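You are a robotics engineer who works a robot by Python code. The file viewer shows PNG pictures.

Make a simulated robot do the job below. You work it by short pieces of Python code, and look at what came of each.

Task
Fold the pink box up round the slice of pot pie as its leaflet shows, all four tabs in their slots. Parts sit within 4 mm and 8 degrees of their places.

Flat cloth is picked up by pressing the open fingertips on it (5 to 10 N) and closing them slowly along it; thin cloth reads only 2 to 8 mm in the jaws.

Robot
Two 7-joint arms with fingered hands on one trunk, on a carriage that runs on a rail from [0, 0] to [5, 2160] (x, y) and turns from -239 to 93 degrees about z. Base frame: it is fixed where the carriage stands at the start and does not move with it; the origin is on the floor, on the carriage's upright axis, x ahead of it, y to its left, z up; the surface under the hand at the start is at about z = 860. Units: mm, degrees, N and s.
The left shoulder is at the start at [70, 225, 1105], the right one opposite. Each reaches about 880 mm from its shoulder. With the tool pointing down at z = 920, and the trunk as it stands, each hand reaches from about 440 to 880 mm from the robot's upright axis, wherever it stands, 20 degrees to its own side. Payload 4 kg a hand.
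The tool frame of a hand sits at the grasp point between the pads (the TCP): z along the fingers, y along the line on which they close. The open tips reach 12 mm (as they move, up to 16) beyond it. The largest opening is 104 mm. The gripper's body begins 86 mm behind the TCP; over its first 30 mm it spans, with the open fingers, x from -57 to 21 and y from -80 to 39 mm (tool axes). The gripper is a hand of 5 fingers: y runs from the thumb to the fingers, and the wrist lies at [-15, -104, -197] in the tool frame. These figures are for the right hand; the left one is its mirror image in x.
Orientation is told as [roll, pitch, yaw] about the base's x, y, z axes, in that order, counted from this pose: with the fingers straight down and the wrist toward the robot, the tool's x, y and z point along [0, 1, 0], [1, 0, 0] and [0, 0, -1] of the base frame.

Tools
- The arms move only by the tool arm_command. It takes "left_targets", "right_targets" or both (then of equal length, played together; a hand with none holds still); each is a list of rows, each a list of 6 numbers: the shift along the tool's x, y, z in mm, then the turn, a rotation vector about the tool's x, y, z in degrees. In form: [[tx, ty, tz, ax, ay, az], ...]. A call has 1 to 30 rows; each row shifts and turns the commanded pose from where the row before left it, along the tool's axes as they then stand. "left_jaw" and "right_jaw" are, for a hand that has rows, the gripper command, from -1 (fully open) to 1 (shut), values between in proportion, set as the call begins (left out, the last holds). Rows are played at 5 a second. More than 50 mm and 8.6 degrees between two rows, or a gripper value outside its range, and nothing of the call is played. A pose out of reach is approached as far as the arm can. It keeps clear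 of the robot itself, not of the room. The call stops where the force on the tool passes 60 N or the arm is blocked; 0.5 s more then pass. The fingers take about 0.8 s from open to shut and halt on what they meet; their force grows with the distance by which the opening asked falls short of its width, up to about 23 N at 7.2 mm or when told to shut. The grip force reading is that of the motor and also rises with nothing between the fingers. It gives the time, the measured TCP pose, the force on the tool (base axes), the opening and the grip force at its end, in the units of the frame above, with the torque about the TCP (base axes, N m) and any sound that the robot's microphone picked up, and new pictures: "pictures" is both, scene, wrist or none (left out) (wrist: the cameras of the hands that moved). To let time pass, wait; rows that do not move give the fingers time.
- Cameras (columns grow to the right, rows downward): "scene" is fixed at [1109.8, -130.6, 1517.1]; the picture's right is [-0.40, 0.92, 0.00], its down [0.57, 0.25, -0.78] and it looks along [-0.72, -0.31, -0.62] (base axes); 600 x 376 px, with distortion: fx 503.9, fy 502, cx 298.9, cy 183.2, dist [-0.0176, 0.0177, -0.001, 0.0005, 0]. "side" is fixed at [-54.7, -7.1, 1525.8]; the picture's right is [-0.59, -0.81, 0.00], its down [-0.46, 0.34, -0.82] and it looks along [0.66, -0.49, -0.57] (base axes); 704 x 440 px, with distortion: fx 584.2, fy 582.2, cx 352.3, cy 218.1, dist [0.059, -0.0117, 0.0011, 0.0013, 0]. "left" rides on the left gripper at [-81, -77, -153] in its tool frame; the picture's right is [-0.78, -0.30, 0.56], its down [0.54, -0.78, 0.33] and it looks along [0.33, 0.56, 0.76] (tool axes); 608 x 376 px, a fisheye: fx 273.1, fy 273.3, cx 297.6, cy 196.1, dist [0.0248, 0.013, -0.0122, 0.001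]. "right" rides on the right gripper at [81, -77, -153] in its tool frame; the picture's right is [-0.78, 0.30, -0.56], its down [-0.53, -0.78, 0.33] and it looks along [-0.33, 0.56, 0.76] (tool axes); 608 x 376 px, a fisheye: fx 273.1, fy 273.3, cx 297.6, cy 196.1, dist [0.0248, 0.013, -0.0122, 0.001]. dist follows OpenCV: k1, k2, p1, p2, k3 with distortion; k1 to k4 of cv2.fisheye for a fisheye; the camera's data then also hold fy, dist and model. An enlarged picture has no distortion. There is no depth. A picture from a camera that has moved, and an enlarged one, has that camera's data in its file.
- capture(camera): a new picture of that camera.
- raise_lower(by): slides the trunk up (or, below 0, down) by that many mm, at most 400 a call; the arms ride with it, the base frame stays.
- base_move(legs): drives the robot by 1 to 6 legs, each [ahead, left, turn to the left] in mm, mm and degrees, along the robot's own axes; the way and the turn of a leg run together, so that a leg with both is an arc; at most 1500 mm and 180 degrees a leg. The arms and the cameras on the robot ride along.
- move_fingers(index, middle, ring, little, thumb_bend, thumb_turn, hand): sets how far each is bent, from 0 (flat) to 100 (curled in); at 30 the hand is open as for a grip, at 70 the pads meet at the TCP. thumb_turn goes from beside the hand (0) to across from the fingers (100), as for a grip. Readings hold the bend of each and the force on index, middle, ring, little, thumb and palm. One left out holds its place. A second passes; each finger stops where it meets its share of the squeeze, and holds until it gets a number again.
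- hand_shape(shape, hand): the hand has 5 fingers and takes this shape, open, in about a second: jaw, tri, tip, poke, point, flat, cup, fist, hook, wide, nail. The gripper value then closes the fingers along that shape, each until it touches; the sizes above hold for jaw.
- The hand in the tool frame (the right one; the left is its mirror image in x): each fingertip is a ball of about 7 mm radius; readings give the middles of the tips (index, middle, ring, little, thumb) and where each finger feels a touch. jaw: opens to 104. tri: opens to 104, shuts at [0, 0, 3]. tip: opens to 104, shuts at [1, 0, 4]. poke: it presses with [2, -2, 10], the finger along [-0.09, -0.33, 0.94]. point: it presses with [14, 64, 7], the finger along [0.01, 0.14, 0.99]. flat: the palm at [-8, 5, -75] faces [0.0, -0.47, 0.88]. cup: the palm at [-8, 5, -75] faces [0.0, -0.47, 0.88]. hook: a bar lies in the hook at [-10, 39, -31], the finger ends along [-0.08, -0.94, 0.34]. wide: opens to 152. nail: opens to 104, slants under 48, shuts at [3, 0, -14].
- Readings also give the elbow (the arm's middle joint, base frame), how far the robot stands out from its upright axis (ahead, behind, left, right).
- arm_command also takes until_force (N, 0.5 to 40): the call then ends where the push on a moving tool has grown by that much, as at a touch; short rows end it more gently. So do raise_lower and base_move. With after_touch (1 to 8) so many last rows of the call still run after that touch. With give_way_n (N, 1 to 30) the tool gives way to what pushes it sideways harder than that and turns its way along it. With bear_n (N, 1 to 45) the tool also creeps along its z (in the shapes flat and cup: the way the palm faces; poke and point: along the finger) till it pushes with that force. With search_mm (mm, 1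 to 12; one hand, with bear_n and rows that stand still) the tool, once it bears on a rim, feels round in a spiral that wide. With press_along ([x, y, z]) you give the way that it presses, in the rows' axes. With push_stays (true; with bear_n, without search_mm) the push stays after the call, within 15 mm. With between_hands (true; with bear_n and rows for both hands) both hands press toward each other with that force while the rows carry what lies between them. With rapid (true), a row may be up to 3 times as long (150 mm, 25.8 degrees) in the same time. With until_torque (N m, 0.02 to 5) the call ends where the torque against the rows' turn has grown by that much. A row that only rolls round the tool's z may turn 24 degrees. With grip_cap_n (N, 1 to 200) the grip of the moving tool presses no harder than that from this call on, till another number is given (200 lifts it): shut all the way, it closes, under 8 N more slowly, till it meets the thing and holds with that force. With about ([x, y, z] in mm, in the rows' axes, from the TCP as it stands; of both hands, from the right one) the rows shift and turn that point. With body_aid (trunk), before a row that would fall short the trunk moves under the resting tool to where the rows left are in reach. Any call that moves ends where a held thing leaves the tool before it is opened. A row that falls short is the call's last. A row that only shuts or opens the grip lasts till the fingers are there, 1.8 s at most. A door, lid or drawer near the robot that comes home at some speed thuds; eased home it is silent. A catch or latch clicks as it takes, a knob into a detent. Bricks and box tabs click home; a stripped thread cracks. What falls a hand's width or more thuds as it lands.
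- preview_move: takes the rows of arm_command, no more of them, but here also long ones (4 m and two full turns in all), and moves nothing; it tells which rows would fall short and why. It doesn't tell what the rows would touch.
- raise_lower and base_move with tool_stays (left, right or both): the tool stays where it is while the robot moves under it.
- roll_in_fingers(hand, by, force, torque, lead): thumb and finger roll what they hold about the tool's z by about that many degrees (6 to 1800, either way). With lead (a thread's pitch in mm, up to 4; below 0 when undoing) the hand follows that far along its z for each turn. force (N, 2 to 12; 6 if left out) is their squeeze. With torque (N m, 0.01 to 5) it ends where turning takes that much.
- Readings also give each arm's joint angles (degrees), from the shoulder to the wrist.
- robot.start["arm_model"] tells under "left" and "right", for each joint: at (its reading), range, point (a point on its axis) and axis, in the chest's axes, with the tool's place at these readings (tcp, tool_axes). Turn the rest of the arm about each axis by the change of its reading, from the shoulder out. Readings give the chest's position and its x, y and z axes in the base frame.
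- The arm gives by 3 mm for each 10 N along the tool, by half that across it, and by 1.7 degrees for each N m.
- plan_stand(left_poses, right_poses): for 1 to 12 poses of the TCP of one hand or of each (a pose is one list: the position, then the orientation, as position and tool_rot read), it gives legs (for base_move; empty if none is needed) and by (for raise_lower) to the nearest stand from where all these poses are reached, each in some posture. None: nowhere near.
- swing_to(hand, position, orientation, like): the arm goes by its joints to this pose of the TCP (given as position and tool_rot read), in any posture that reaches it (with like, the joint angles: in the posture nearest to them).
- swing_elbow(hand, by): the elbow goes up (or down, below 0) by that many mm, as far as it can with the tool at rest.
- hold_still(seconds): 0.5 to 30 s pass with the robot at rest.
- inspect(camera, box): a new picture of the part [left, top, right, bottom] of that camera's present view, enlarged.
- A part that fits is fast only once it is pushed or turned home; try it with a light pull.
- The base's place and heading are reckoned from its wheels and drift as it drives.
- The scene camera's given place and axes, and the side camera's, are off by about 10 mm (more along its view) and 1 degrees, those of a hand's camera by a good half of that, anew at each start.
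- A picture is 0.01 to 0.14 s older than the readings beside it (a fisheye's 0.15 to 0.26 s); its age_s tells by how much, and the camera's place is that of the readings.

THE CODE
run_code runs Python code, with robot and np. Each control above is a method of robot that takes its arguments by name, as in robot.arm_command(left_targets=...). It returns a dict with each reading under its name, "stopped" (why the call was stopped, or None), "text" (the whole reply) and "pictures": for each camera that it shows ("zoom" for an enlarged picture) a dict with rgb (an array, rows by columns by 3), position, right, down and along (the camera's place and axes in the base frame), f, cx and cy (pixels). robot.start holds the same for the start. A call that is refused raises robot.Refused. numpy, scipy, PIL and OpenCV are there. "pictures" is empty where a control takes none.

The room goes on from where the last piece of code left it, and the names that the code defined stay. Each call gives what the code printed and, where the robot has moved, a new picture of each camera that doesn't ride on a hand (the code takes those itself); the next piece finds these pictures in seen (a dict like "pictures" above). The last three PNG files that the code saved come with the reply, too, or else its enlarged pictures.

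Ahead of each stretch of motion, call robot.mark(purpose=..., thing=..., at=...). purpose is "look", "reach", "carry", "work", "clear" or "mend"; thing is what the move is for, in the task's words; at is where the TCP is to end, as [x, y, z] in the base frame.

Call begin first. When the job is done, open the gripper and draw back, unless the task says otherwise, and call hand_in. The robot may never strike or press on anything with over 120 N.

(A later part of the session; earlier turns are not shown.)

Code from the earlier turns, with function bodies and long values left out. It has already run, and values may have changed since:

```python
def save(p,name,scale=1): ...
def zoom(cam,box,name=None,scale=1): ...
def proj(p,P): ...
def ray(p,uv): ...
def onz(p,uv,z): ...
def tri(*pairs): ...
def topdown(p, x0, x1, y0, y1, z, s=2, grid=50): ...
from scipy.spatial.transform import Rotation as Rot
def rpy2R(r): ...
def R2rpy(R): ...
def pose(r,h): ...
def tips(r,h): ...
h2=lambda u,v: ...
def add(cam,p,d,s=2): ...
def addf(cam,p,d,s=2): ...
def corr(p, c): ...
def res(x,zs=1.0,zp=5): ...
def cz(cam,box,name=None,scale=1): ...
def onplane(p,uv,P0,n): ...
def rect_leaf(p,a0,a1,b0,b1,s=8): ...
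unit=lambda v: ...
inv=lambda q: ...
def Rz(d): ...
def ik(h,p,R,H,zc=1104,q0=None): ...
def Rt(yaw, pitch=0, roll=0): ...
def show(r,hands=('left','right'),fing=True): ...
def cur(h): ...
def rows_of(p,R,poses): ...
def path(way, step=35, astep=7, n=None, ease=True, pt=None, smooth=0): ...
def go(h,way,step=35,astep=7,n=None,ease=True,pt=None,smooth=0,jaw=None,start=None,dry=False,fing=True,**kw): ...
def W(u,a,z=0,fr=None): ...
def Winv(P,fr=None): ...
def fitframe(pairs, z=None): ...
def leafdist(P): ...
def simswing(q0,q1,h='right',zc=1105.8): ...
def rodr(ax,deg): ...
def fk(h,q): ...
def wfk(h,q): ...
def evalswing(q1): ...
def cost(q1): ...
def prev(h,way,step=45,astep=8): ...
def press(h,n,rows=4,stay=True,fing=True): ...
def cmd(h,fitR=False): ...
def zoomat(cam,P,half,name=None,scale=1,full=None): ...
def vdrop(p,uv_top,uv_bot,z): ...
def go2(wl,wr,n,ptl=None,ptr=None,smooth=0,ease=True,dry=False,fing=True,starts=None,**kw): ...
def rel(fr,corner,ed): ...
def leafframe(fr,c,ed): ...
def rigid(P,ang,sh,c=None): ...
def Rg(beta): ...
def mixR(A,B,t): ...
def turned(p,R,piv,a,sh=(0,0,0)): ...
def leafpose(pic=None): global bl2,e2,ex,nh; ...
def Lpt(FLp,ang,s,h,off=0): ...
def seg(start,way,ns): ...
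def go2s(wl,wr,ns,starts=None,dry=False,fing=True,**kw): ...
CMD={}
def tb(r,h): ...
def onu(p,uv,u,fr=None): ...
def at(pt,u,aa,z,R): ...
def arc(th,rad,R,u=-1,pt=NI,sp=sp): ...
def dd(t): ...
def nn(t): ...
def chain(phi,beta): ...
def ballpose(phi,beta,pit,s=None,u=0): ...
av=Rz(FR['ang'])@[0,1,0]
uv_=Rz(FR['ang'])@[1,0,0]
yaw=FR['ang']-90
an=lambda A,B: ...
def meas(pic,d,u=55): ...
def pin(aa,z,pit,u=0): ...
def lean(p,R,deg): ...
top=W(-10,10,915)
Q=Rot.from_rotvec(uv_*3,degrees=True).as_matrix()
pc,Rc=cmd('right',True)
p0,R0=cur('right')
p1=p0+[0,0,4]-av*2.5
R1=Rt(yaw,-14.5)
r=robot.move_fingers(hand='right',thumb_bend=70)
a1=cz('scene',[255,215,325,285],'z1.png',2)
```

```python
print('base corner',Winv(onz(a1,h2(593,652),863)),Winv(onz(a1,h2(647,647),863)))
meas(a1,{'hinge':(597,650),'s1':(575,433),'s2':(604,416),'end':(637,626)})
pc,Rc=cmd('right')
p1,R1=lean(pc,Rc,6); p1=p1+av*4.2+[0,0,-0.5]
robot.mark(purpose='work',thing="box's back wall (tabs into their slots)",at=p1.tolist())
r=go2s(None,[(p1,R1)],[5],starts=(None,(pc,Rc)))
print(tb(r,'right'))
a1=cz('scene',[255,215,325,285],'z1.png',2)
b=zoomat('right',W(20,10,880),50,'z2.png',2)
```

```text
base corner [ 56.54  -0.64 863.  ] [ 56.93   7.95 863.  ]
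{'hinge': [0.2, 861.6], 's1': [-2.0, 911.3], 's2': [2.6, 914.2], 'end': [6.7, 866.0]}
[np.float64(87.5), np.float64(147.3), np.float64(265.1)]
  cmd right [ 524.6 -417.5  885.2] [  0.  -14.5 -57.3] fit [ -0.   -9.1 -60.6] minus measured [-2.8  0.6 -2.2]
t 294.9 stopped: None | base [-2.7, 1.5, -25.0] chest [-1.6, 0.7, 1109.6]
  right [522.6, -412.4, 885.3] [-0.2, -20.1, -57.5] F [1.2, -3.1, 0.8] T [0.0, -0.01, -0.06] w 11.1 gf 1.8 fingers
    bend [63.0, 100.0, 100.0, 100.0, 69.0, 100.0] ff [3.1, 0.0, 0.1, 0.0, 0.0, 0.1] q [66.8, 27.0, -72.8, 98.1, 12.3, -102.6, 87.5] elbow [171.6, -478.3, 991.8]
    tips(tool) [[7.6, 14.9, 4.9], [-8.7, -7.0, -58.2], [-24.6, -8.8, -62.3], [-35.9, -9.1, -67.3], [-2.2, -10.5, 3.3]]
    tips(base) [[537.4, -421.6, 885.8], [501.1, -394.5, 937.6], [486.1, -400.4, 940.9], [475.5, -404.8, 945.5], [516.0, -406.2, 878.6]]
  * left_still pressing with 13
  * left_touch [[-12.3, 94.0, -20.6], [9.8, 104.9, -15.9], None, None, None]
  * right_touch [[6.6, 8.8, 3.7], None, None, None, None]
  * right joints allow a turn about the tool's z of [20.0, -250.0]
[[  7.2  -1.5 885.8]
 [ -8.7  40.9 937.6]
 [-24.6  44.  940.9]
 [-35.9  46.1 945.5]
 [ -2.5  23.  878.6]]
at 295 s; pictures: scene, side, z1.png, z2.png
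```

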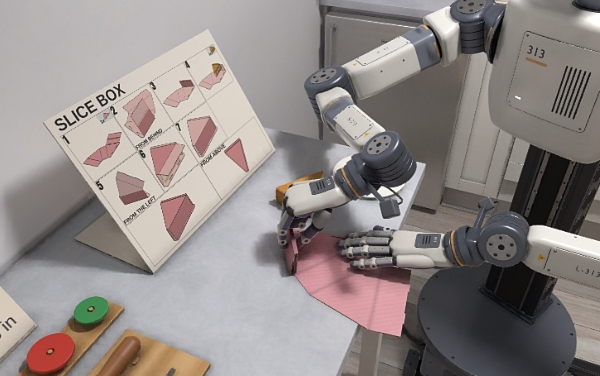

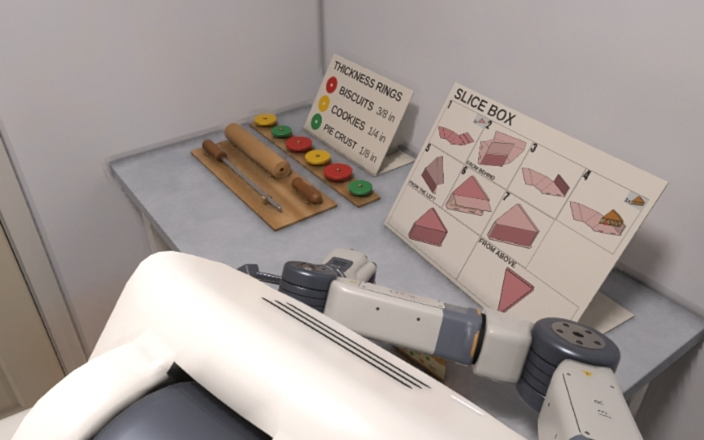

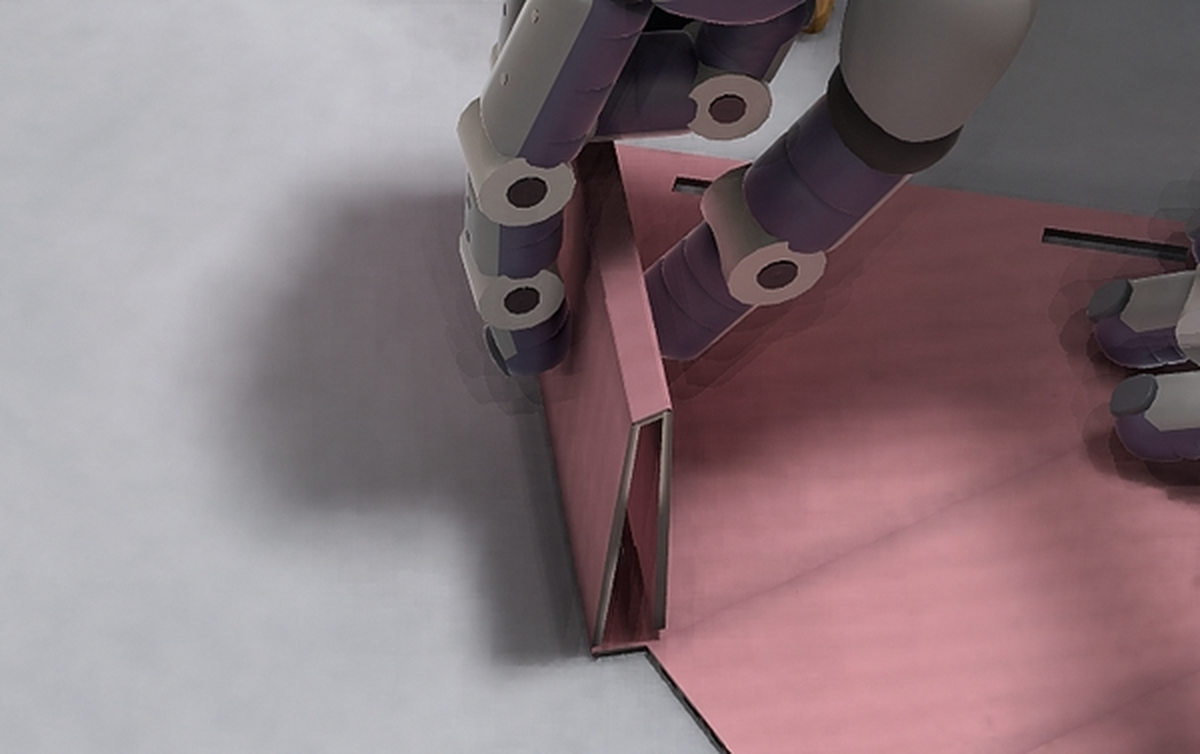

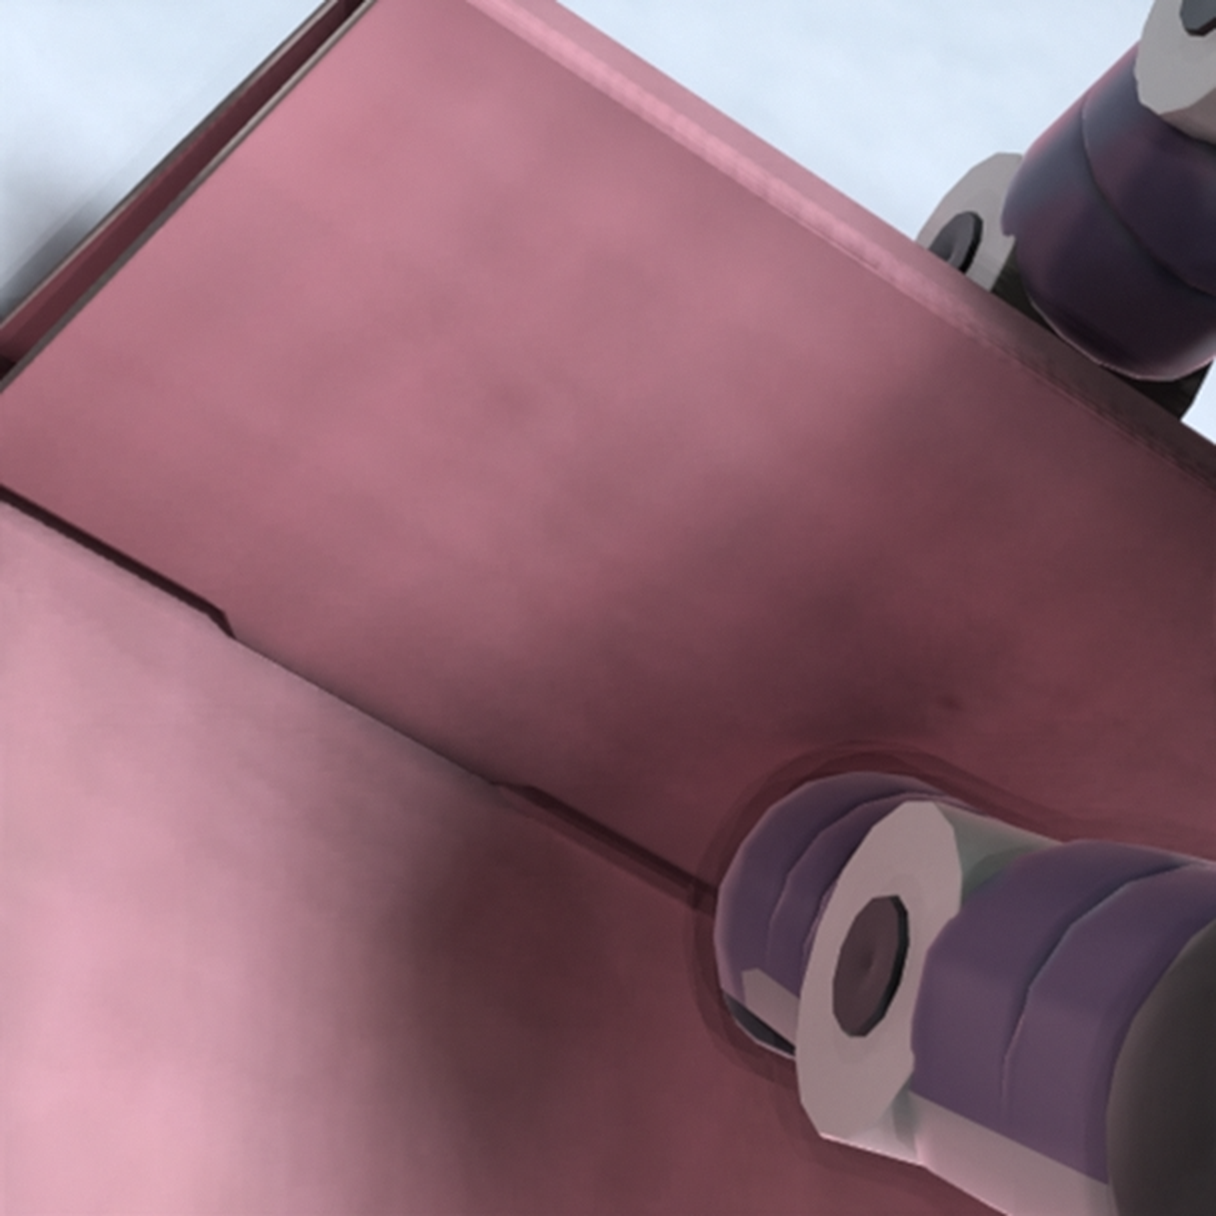

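```python
meas(a1,{'hinge':(597,650),'s1':(636,428),'s2':(668,413),'end':(659,628)})
pc,Rc=CMD['right']
p1=pc-av*6.5+[0,0,0.5]
robot.mark(purpose='mend',thing="box's back wall (hang the tabs over their slots)",at=p1.tolist())
r=go2s(None,[(p1,Rc)],[2],starts=(None,(pc,Rc)),fing=False)
r=robot.move_fingers(hand='right',thumb_bend=71.5); show(r,('right',))
print(tb(r,'right'))
a1=cz('scene',[255,215,325,285],'z1.png',2)
b=zoomat('right',W(20,10,880),50,'z2.png',2)
```

```text
{'hinge': [0.2, 861.6], 's1': [7.4, 910.8], 's2': [12.4, 913.2], 'end': [10.2, 864.9]}
[np.float64(98.4), np.float64(154.3), np.float64(272.6)]
t 297.1 stopped: None | base [-2.7, 1.5, -25.0] chest [-1.7, 0.7, 1109.6]
  right [525.5, -418.2, 885.8] [-0.1, -20.4, -57.4] F [0.1, -0.8, -0.3] T [-0.01, 0.01, 0.0] w 7.2 gf 1.1 fingers
  * left_still pressing with 13
  * left_touch [[-12.0, 93.4, -19.8], [10.9, 104.4, -15.4], None, None, None]
  * right_touch [[7.4, 5.2, 1.6], None, None, None, [-1.1, -4.1, 5.5]]
  * right joints allow a turn about the tool's z of [90.0, -240.0]
t 298.5 stopped: None | base [-2.7, 1.5, -25.0] chest [-1.8, 0.8, 1109.6]
  right [525.5, -417.9, 885.8] [-0.2, -20.3, -57.5] F [0.4, 0.0, 0.3] T [0.01, -0.02, -0.02] w 5.8 gf 0.6 fingers
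    bend [65.0, 100.0, 100.0, 100.0, 72.0, 100.0] ff [0.9, 0.0, 0.0, 0.0, 0.3, 0.0] q [66.9, 27.1, -72.6, 97.3, 12.2, -101.7, 87.1] elbow [176.0, -479.3, 990.6]
    tips(tool) [[6.7, 13.4, 3.5], [-8.7, -7.0, -58.2], [-24.6, -8.8, -62.3], [-35.9, -9.1, -67.3], [0.2, -6.9, 1.8]]
    tips(base) [[538.5, -425.9, 887.1], [504.0, -399.9, 938.0], [488.9, -405.8, 941.3], [478.3, -410.1, 945.9], [522.5, -412.9, 881.7]]
  * left_mean force [-0.33, 1.12, 13.34]
  * left_still pressing with 13
  * left_touch [[-12.6, 93.9, -19.0], [11.1, 105.3, -15.7], [33.6, 96.0, -18.6], None, None]
  * right_mean force [-0.29, -0.32, 0.58]
  * right_touch [[5.9, 7.2, 1.8], None, None, None, [-0.6, -0.5, 4.5]]
[[  5.8  -5.8 887.1]
 [ -9.3  34.8 938. ]
 [-25.1  38.  941.3]
 [-36.4  40.1 945.9]
 [ -0.7  13.9 881.7]]
at 299 s; pictures: scene, side, z1.png, z2.png
```

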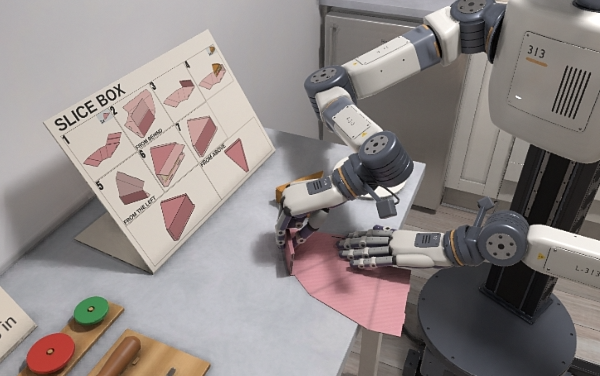

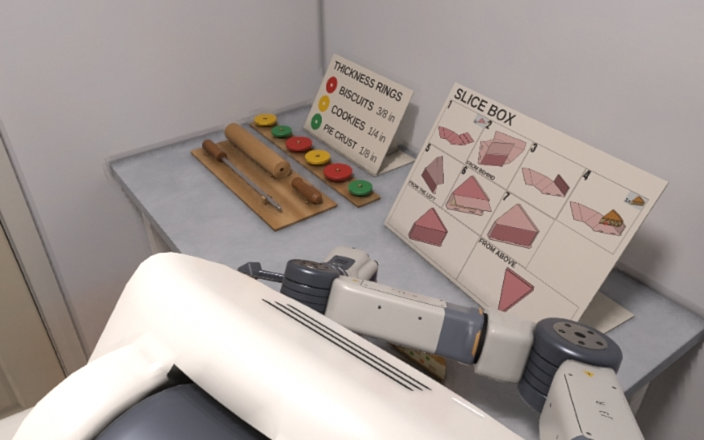

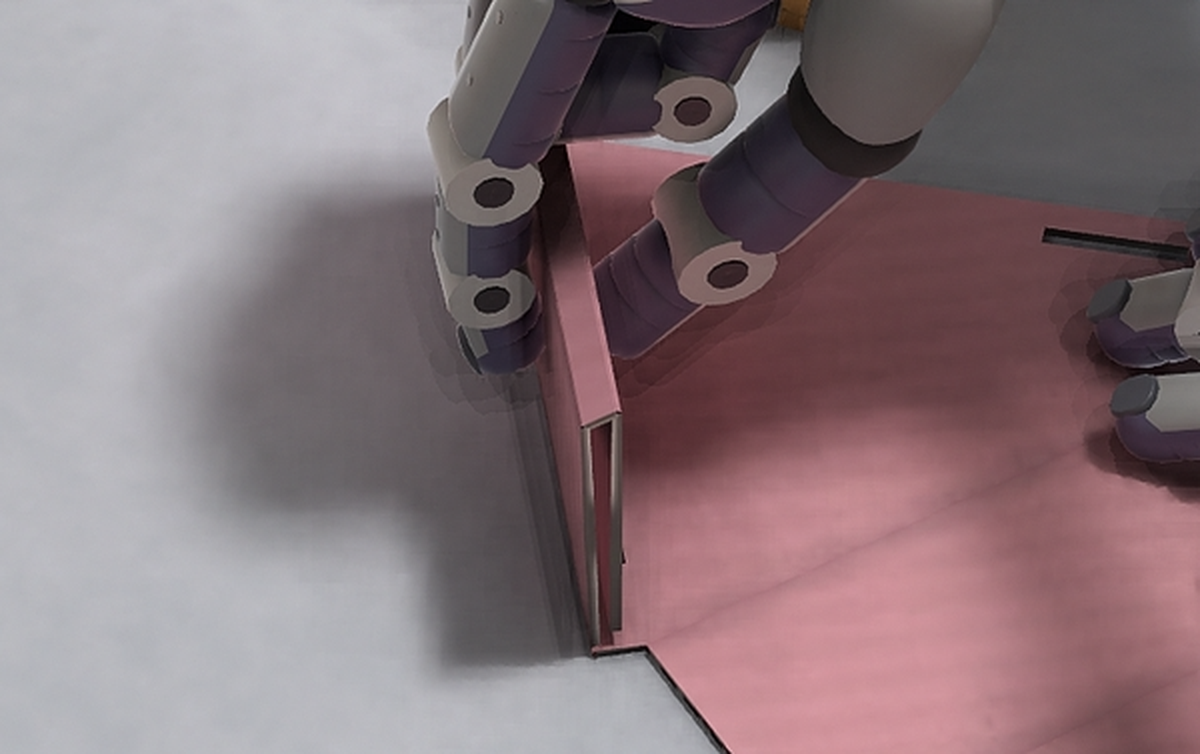

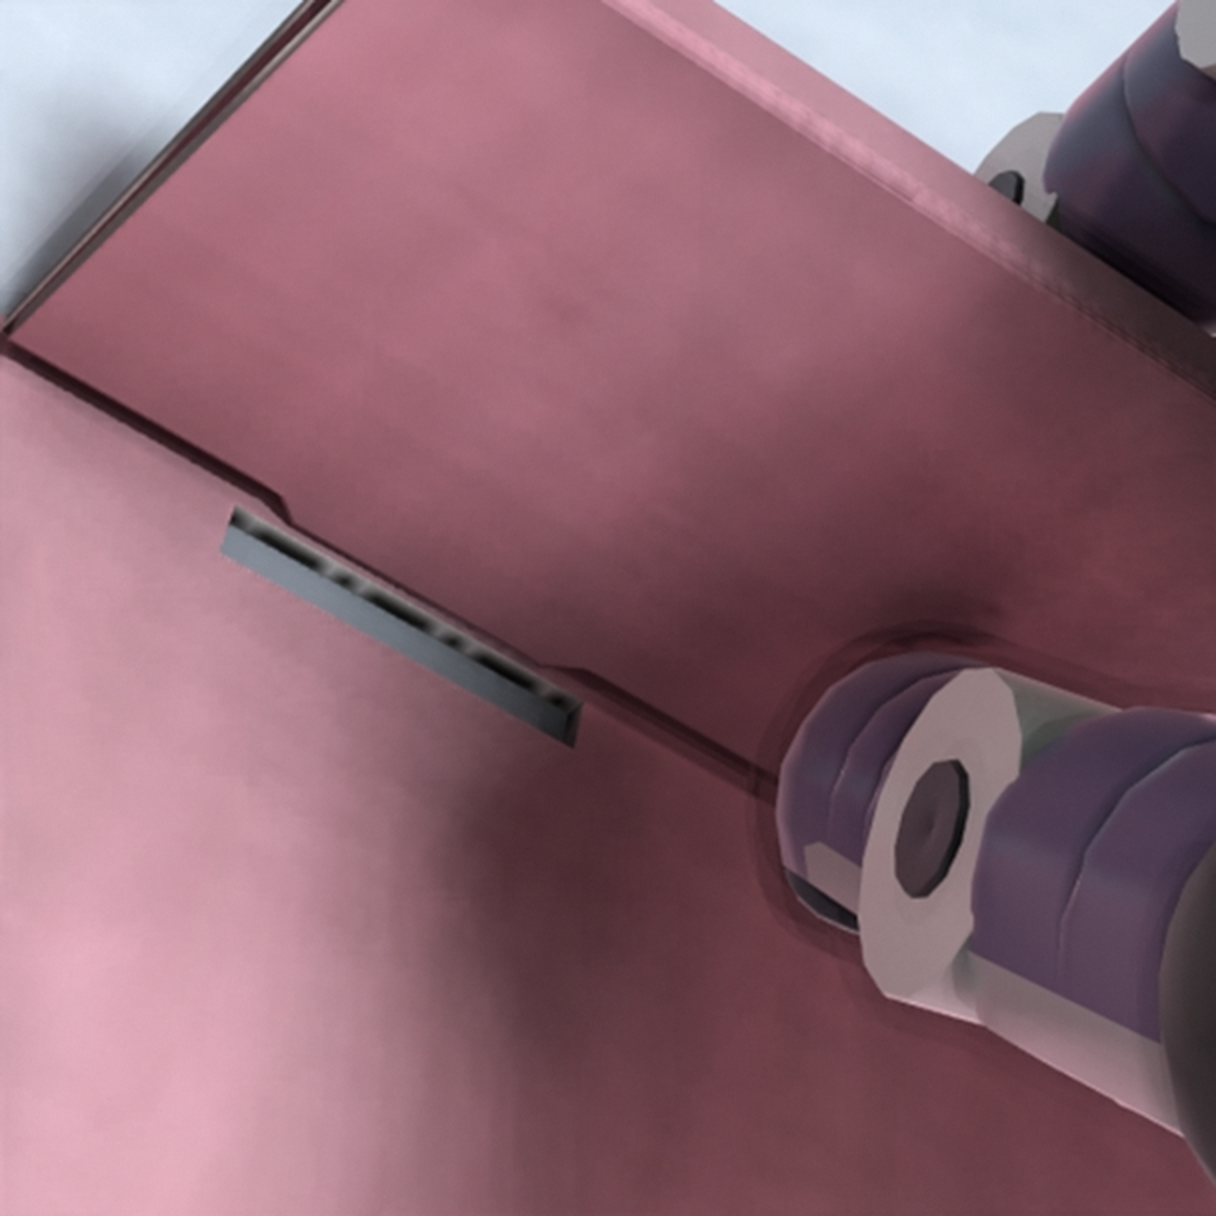

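```python
pc,Rc=CMD['right']
p1=pc+av*8+[0,0,-0.5]
robot.mark(purpose='work',thing="box's back wall (tabs into their slots)",at=p1.tolist())
r=go2s(None,[(p1,Rc)],[4],starts=(None,(pc,Rc)))
print(tb(r,'right'))
a1=cz('scene',[255,215,325,285],'z1.png',2)
b=zoomat('right',W(25,10,875),50,'z2.png',2)
```

```text
t 300.9 stopped: stopped in row 4 (right hand): the held thing left the tool; the commanded pose is now the measured one | base [-2.7, 1.5, -25.0] chest [-1.4, 0.8, 1109.5]
  right [521.4, -412.7, 884.4] [-0.3, -20.2, -57.5] F [1.3, -0.7, 0.0] T [-0.02, -0.03, 0.01] w 5.8 gf 0.9 fingers
    bend [65.0, 100.0, 100.0, 100.0, 71.0, 100.0] ff [1.4, 0.1, 0.1, 0.0, 0.3, 0.1] q [66.5, 27.0, -72.6, 98.5, 12.0, -102.8, 87.6] elbow [173.9, -480.2, 989.7]
    tips(tool) [[6.7, 13.4, 3.5], [-8.5, -5.8, -57.3], [-24.6, -8.8, -62.3], [-35.9, -9.1, -67.3], [-0.5, -7.2, 2.9]]
    tips(base) [[534.4, -420.7, 885.7], [500.9, -395.8, 936.2], [484.9, -400.6, 939.9], [474.3, -404.9, 944.6], [517.9, -408.1, 879.2]]
  * left_still pressing with 13
  * left_touch [None, [9.9, 105.7, -15.8], [31.9, 96.6, -18.7], None, None]
  * right_touch [[5.4, 8.3, 3.2], None, None, None, [-0.1, 1.1, 2.8]]
  * right joints allow a turn about the tool's z of [20.0, -250.0]
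  * heard click, click
  * stopped in row 4 (right hand) the held thing left the tool; the commanded pose is now the measured one
[[  5.1   0.8 885.7]
 [ -9.6  39.9 936.2]
 [-25.7  44.5 939.9]
 [-36.9  46.6 944.6]
 [ -2.   20.4 879.2]]
at 301 s; pictures: scene, side, z1.png, z2.png
```

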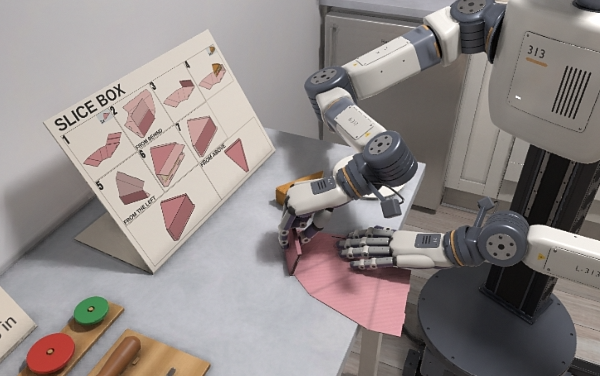

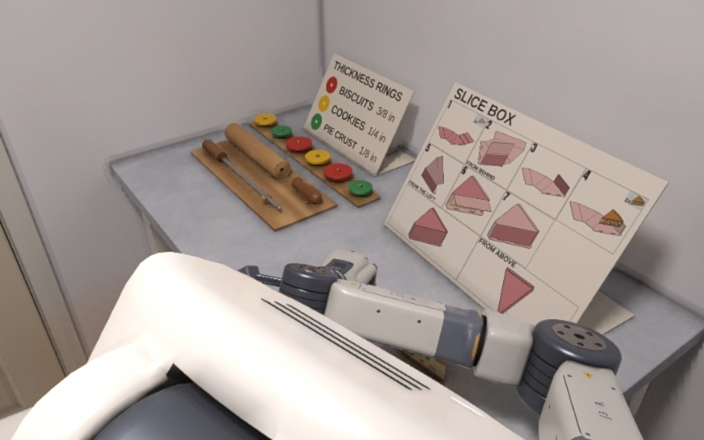

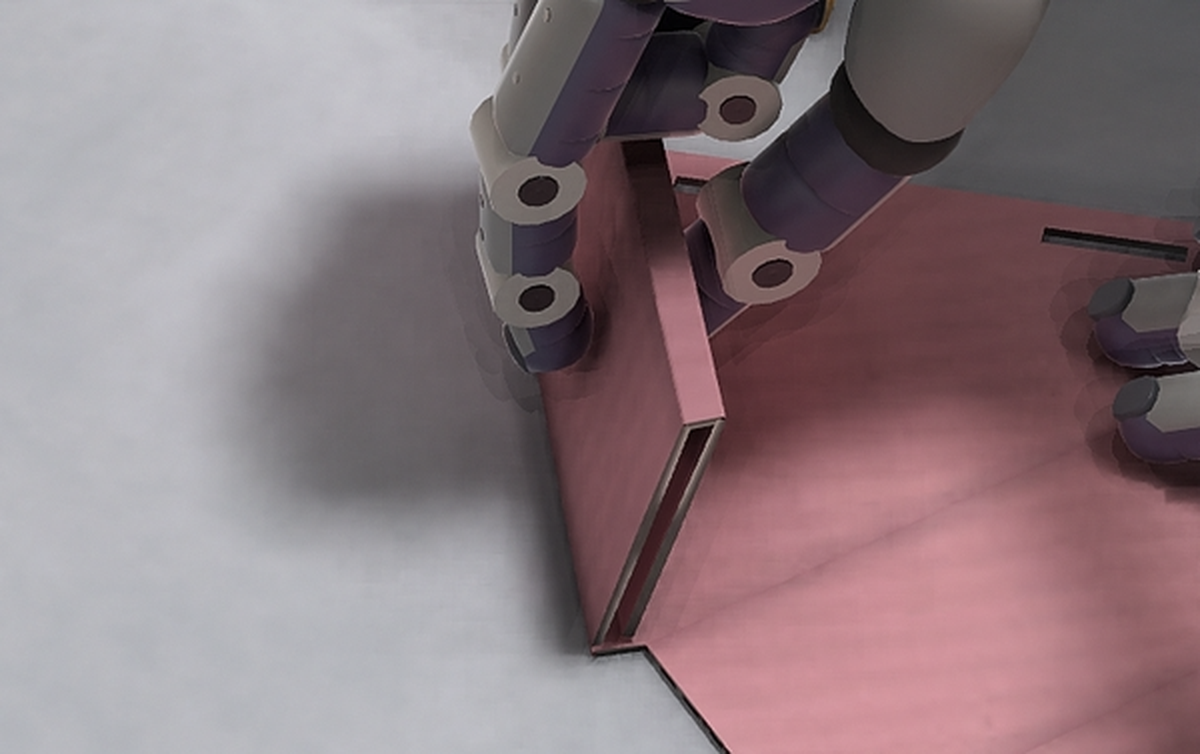

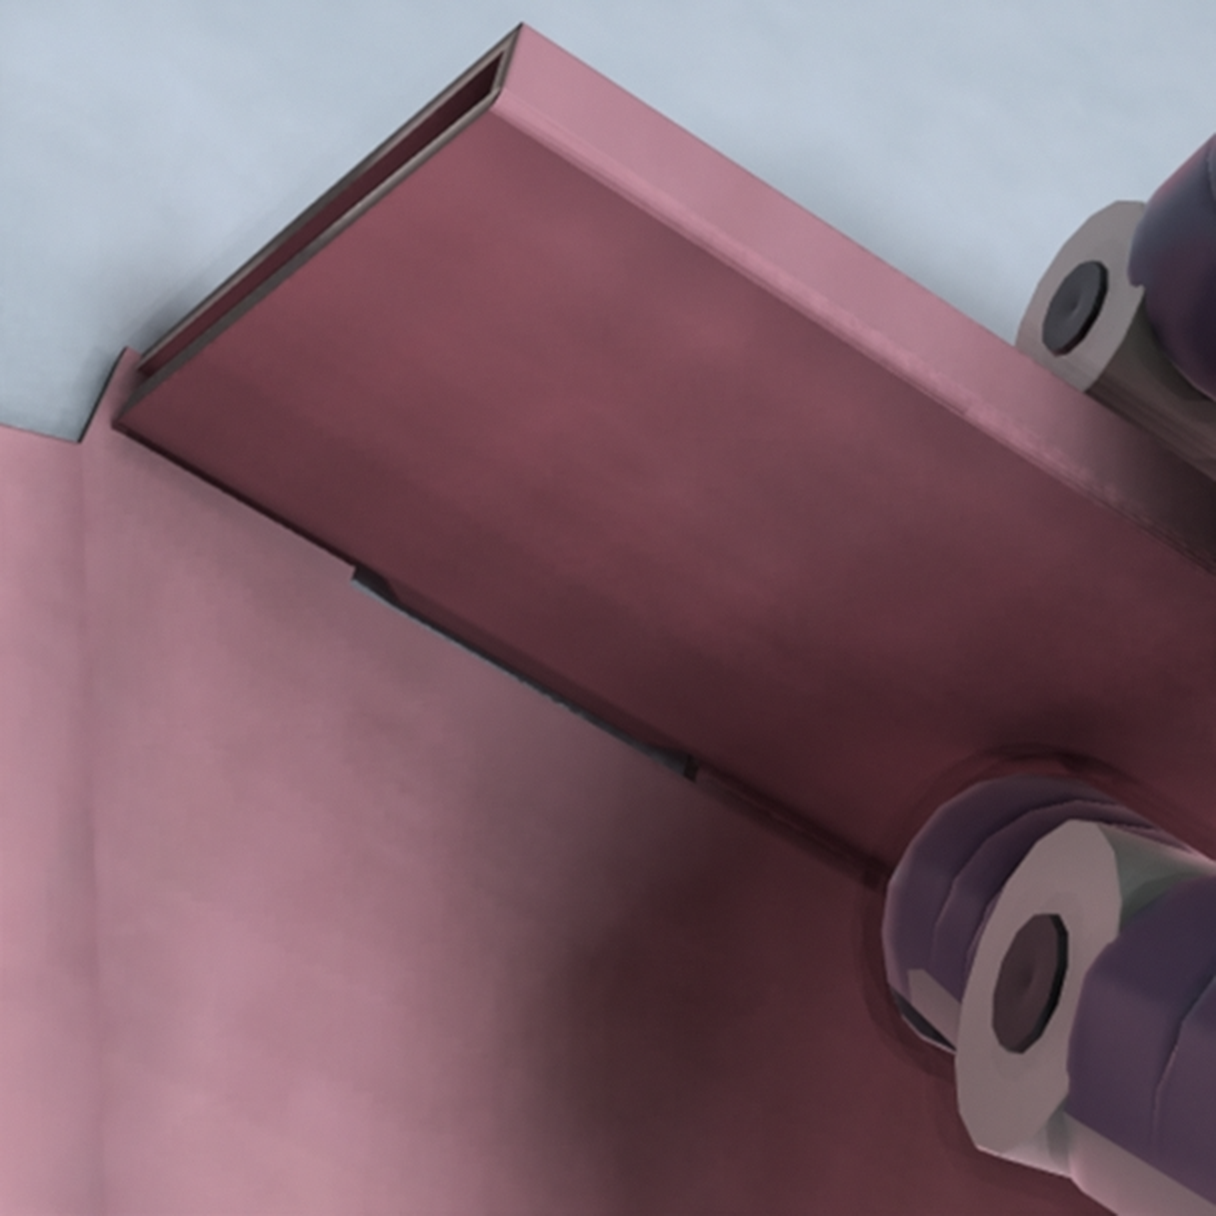

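```python
meas(a1,{'hinge':(597,648),'s1':(686,428),'s2':(719,423),'end':(627,634)})
p0,R0=cur('right')
p1=p0-av*6+[0,0,-2.5]; R1=Rt(yaw,-19)
robot.mark(purpose='work',thing="box's back wall (upright, tabs fully home)",at=p1.tolist())
r=go2s(None,[(p1,R1)],[4],starts=(None,(p0,Rt(yaw,-20.2))))
print(tb(r,'right'))
a1=cz('scene',[255,215,325,285],'z1.png',2)
b=zoomat('right',W(25,10,875),50,'z2.png',2)
```

```text
{'hinge': [0.2, 862.1], 's1': [15.2, 909.4], 's2': [20.3, 909.6], 'end': [5.1, 864.4]}
[np.float64(107.5), np.float64(177.8), np.float64(288.6)]
t 302.2 stopped: None | base [-2.7, 1.5, -25.0] chest [-1.8, 1.4, 1109.1]
  right [525.4, -417.3, 883.0] [0.0, -19.2, -57.6] F [-1.4, 0.6, 4.1] T [0.03, -0.01, -0.03] w 3.4 gf 2.8 fingers
    bend [66.0, 100.0, 100.0, 100.0, 71.0, 100.0] ff [1.0, 2.4, 0.1, 0.0, 2.5, 0.0] q [66.5, 27.1, -71.9, 97.3, 13.0, -101.7, 86.9] elbow [173.9, -480.2, 989.7]
    tips(tool) [[5.8, 12.1, 4.2], [-9.3, -6.4, -58.3], [-24.6, -8.8, -62.3], [-35.9, -9.1, -67.3], [-0.8, -4.9, 1.7]]
    tips(base) [[537.2, -425.0, 883.0], [504.0, -401.0, 936.0], [489.2, -406.2, 938.9], [478.6, -410.6, 943.6], [522.5, -414.3, 879.8]]
  * left_still pressing with 13
  * left_touch [[-12.2, 94.9, -19.9], [11.2, 104.0, -15.4], [33.1, 96.5, -18.9], None, None]
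  * right_touch [[5.7, 6.0, 3.3], [-9.9, 5.8, -28.2], None, None, [0.2, 0.6, 3.0]]
  * right joints allow a turn about the tool's z of [90.0, -240.0]
[[  5.1  -4.2 883. ]
 [ -9.8  33.9 936. ]
 [-25.1  37.5 938.9]
 [-36.4  39.5 943.6]
 [ -1.4  12.7 879.8]]
at 302 s; pictures: scene, side, z1.png, z2.png
```

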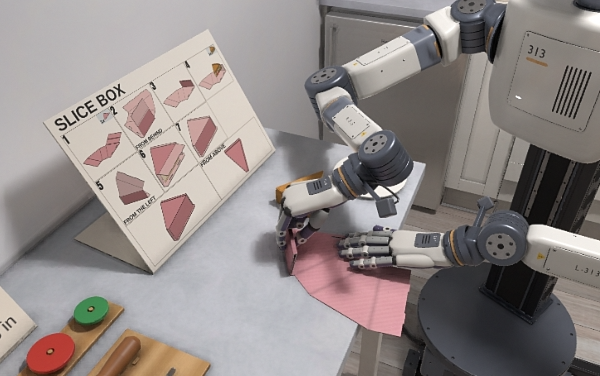

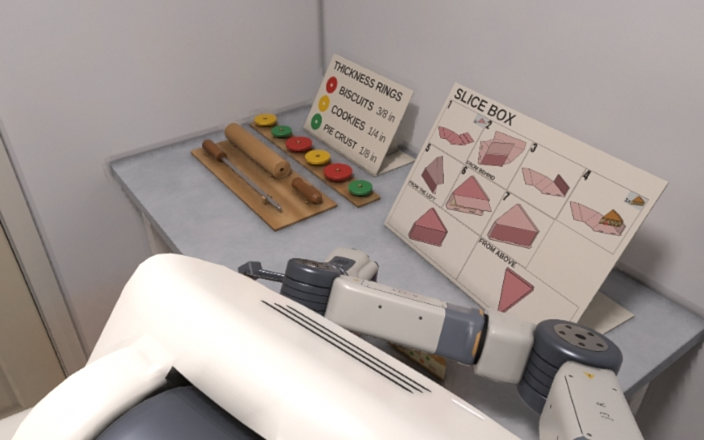

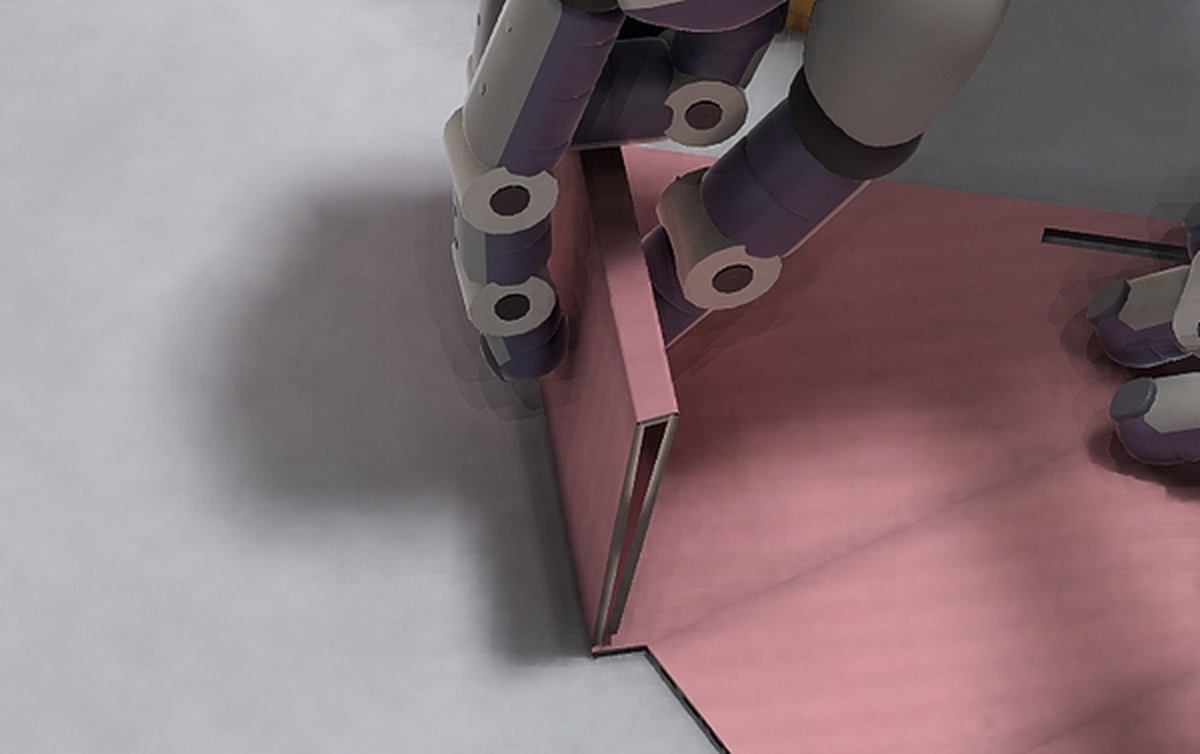

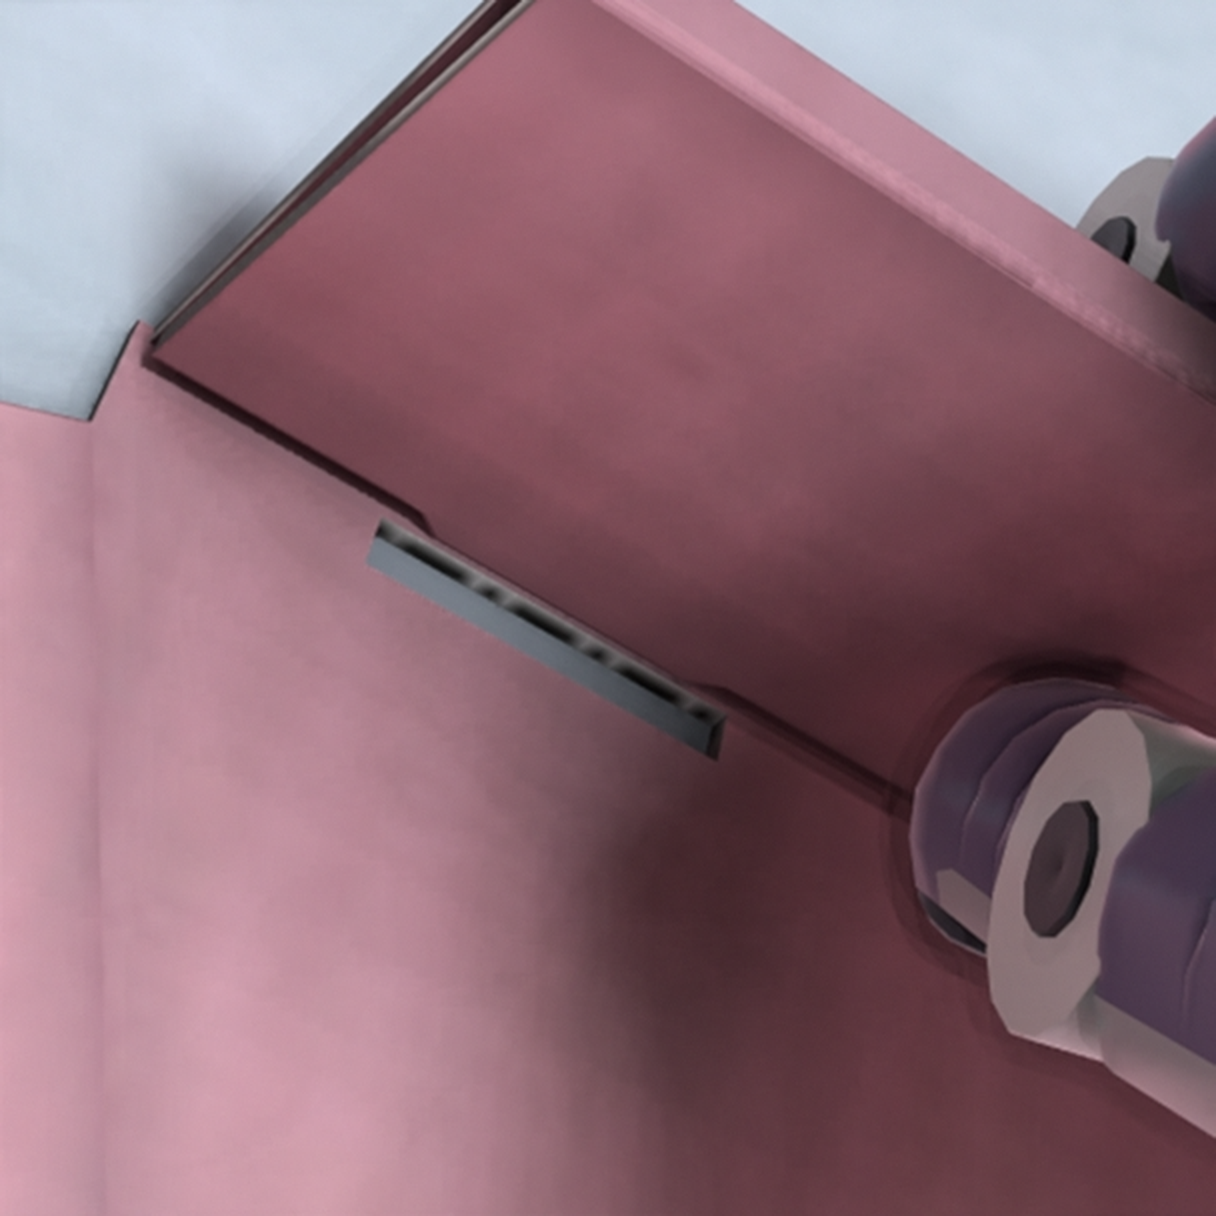

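```python
meas(a1,{'hinge':(597,650),'s1':(641,425),'s2':(674,417),'end':(613,632)})
pA=np.array([525.6,-418.3,886.3]); RA=Rt(yaw,-20.3)
pc,Rc=CMD['right']
robot.mark(purpose='mend',thing="box's back wall (hang the tabs over their slots)",at=pA.tolist())
r=go2s(None,[(pA,RA),(pA,RA)],[2,2],starts=(None,(pc,Rc)))
print(tb(r,'right'))
a1=cz('scene',[255,215,325,285],'z1.png',2)
b=zoomat('right',W(25,10,875),50,'z2.png',2)
```

```text
{'hinge': [0.2, 861.6], 's1': [8.2, 911.3], 's2': [13.3, 912.1], 'end': [2.8, 865.3]}
[np.float64(99.2), np.float64(170.5), np.float64(282.7)]
t 303.7 stopped: stopped in row 4 (right hand): the held thing left the tool; the commanded pose is now the measured one | base [-2.7, 1.5, -25.0] chest [-0.8, 0.4, 1109.2]
  right [526.1, -417.9, 885.5] [-0.1, -20.4, -57.6] F [-0.1, -0.2, 0.1] T [-0.01, -0.01, 0.01] w 4.2 gf 1.6 fingers
    bend [66.0, 100.0, 100.0, 100.0, 71.0, 100.0] ff [1.5, 0.1, 0.0, 0.0, 1.1, 0.0] q [66.6, 27.1, -72.4, 97.4, 11.8, -102.0, 87.0] elbow [172.6, -478.7, 993.8]
    tips(tool) [[7.0, 10.9, 4.1], [-9.3, -6.4, -58.3], [-24.6, -8.8, -62.3], [-35.9, -9.1, -67.3], [0.3, -6.7, 2.9]]
    tips(base) [[538.2, -424.0, 885.4], [504.2, -400.6, 937.9], [489.4, -405.7, 940.9], [478.7, -410.0, 945.5], [523.5, -413.3, 880.4]]
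  * left_mean force [-0.11, 1.0, 13.37]
  * left_still pressing with 13
  * left_touch [None, [9.9, 104.7, -15.9], [31.1, 96.5, -19.0], None, None]
  * right_mean force [-0.32, -0.02, -0.04]
  * right_touch [[6.5, 6.0, 3.3], None, None, None, [0.0, -0.3, 4.2]]
  * right joints allow a turn about the tool's z of [90.0, -240.0]
  * stopped in row 4 (right hand) the held thing left the tool; the commanded pose is now the measured one
[[  6.6  -4.  885.4]
 [ -9.4  34.1 937.9]
 [-24.7  37.8 940.9]
 [-36.   39.9 945.5]
 [ -0.   13.  880.4]]
at 304 s; pictures: scene, side, z1.png, z2.png
```

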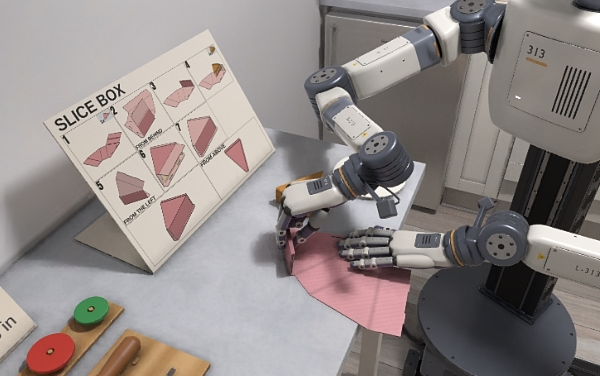

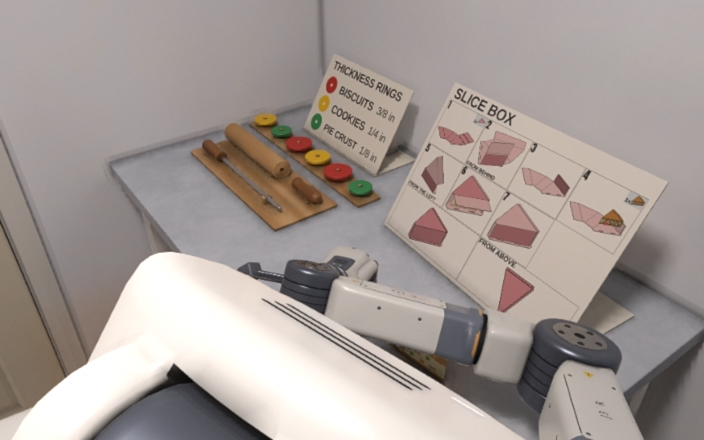

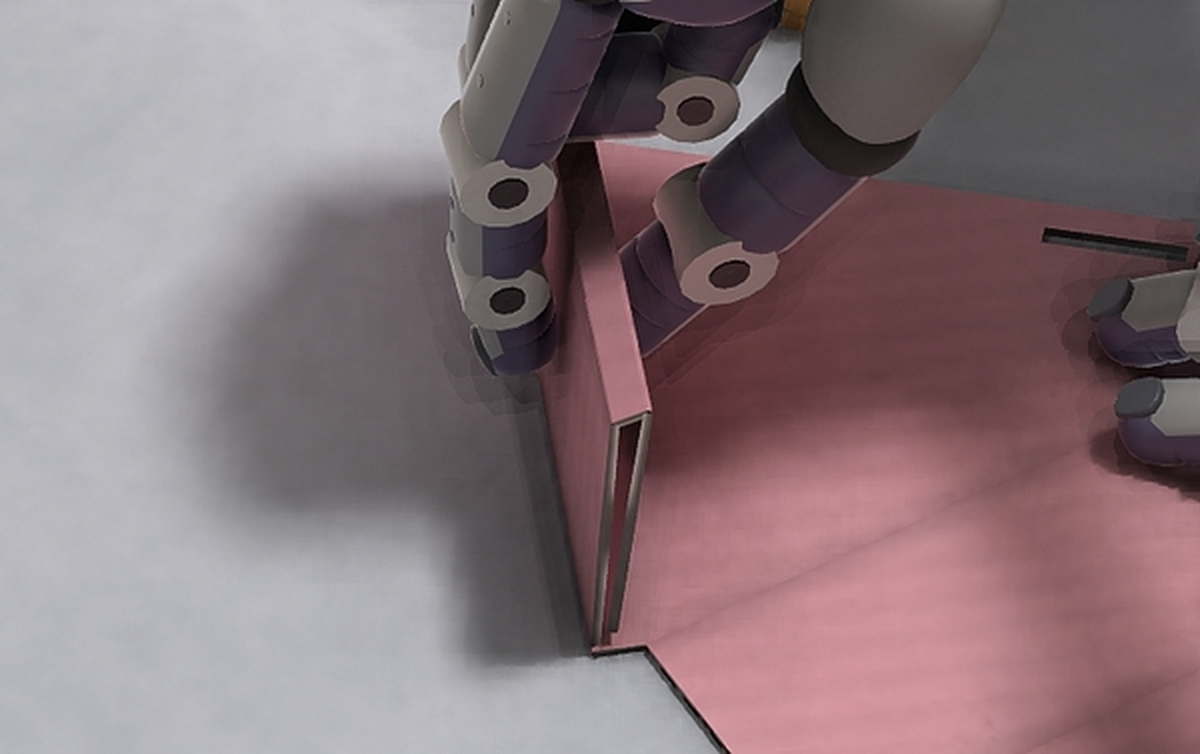

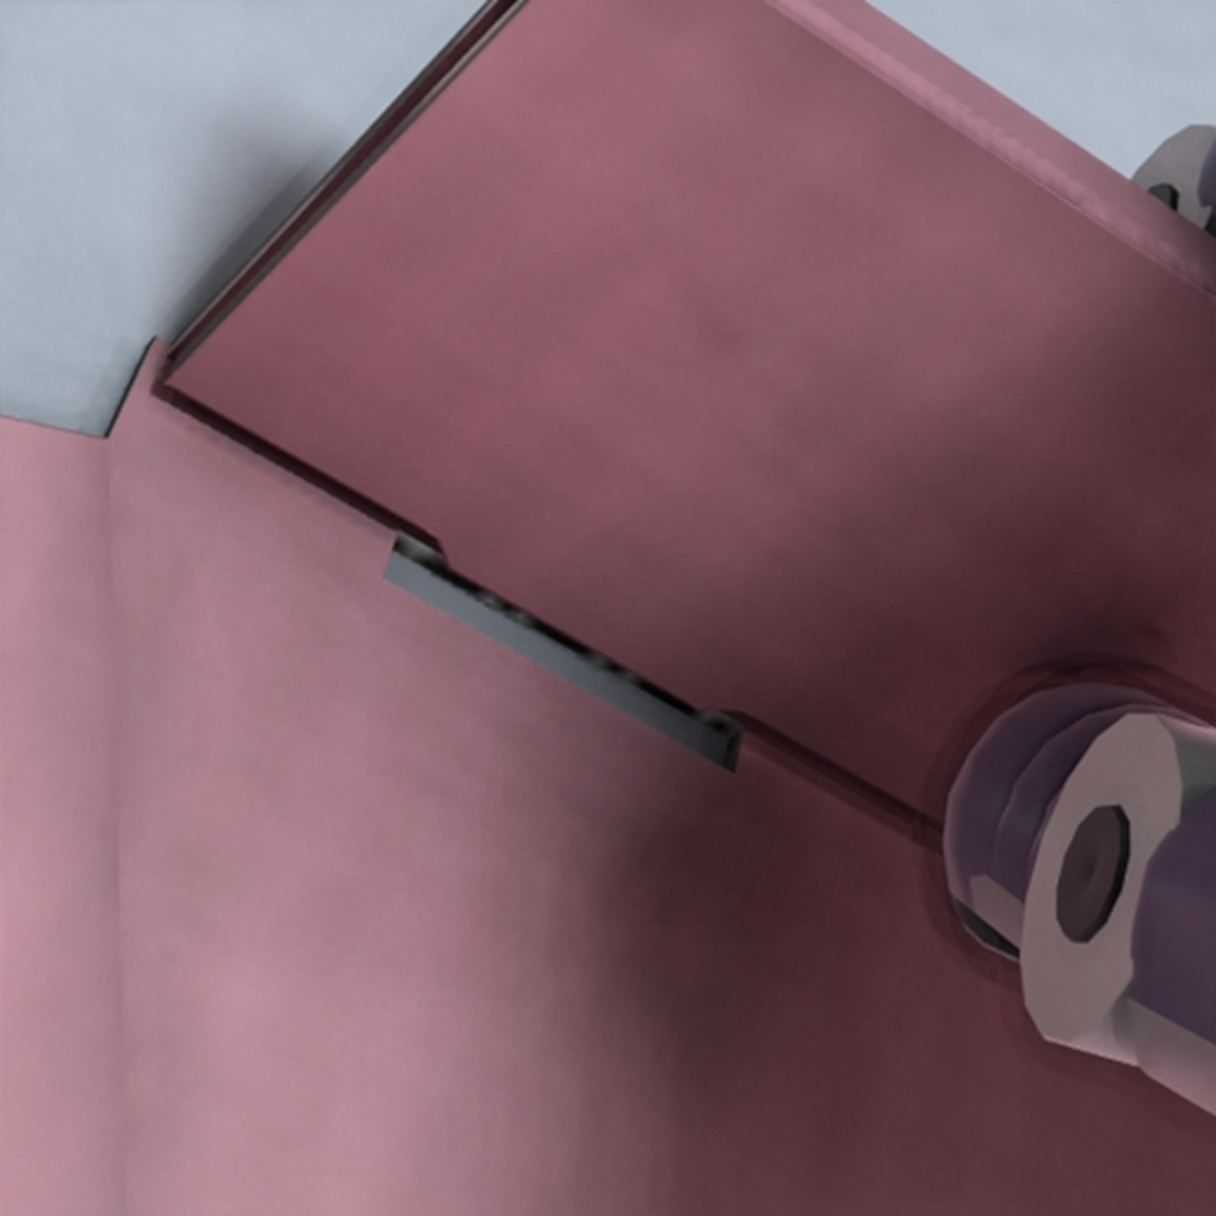

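```python
robot.mark(purpose='work',thing="box's back wall (tabs into their slots)",at=(pA+av*6).tolist())
r=robot.move_fingers(hand='right',thumb_bend=70.6); show(r,('right',))
print(tb(r,'right'))
a1=cz('scene',[255,215,325,285],'z1.png',2)
b=zoomat('right',W(25,10,875),50,'z2.png',2)
```

```text
t 305.0 stopped: None | base [-2.7, 1.5, -25.0] chest [-0.6, 0.5, 1109.2]
  right [526.4, -417.6, 885.4] [-0.1, -20.4, -57.6] F [1.5, 0.4, 0.4] T [-0.03, -0.03, -0.03] w 5.9 gf 1.0 fingers
    bend [66.0, 100.0, 100.0, 100.0, 70.0, 100.0] ff [1.4, 0.1, 0.0, 0.1, 0.5, 0.0] q [66.7, 27.0, -72.4, 97.4, 11.8, -101.9, 87.0] elbow [172.1, -480.3, 993.5]
    tips(tool) [[6.9, 11.1, 4.1], [-9.3, -6.4, -58.3], [-24.6, -8.8, -62.3], [-35.9, -9.1, -67.3], [0.3, -7.4, 2.1]]
    tips(base) [[538.6, -423.9, 885.4], [504.5, -400.3, 937.8], [489.7, -405.4, 940.8], [479.0, -409.7, 945.4], [523.3, -412.2, 880.9]]
  * left_mean force [-0.13, 0.91, 12.63]
  * left_still pressing with 13
  * left_touch [[-12.4, 95.8, -18.8], [10.0, 106.4, -15.2], None, None, None]
  * right_mean force [-0.03, -0.26, 0.03]
  * right_touch [[6.5, 5.9, 2.9], None, None, None, [-0.3, -1.5, 5.3]]
[[  6.9  -4.1 885.4]
 [ -9.   34.2 937.8]
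 [-24.3  37.9 940.8]
 [-35.6  40.  945.4]
 [  0.4  14.  880.9]]
at 305 s; pictures: scene, side, z1.png, z2.png
```

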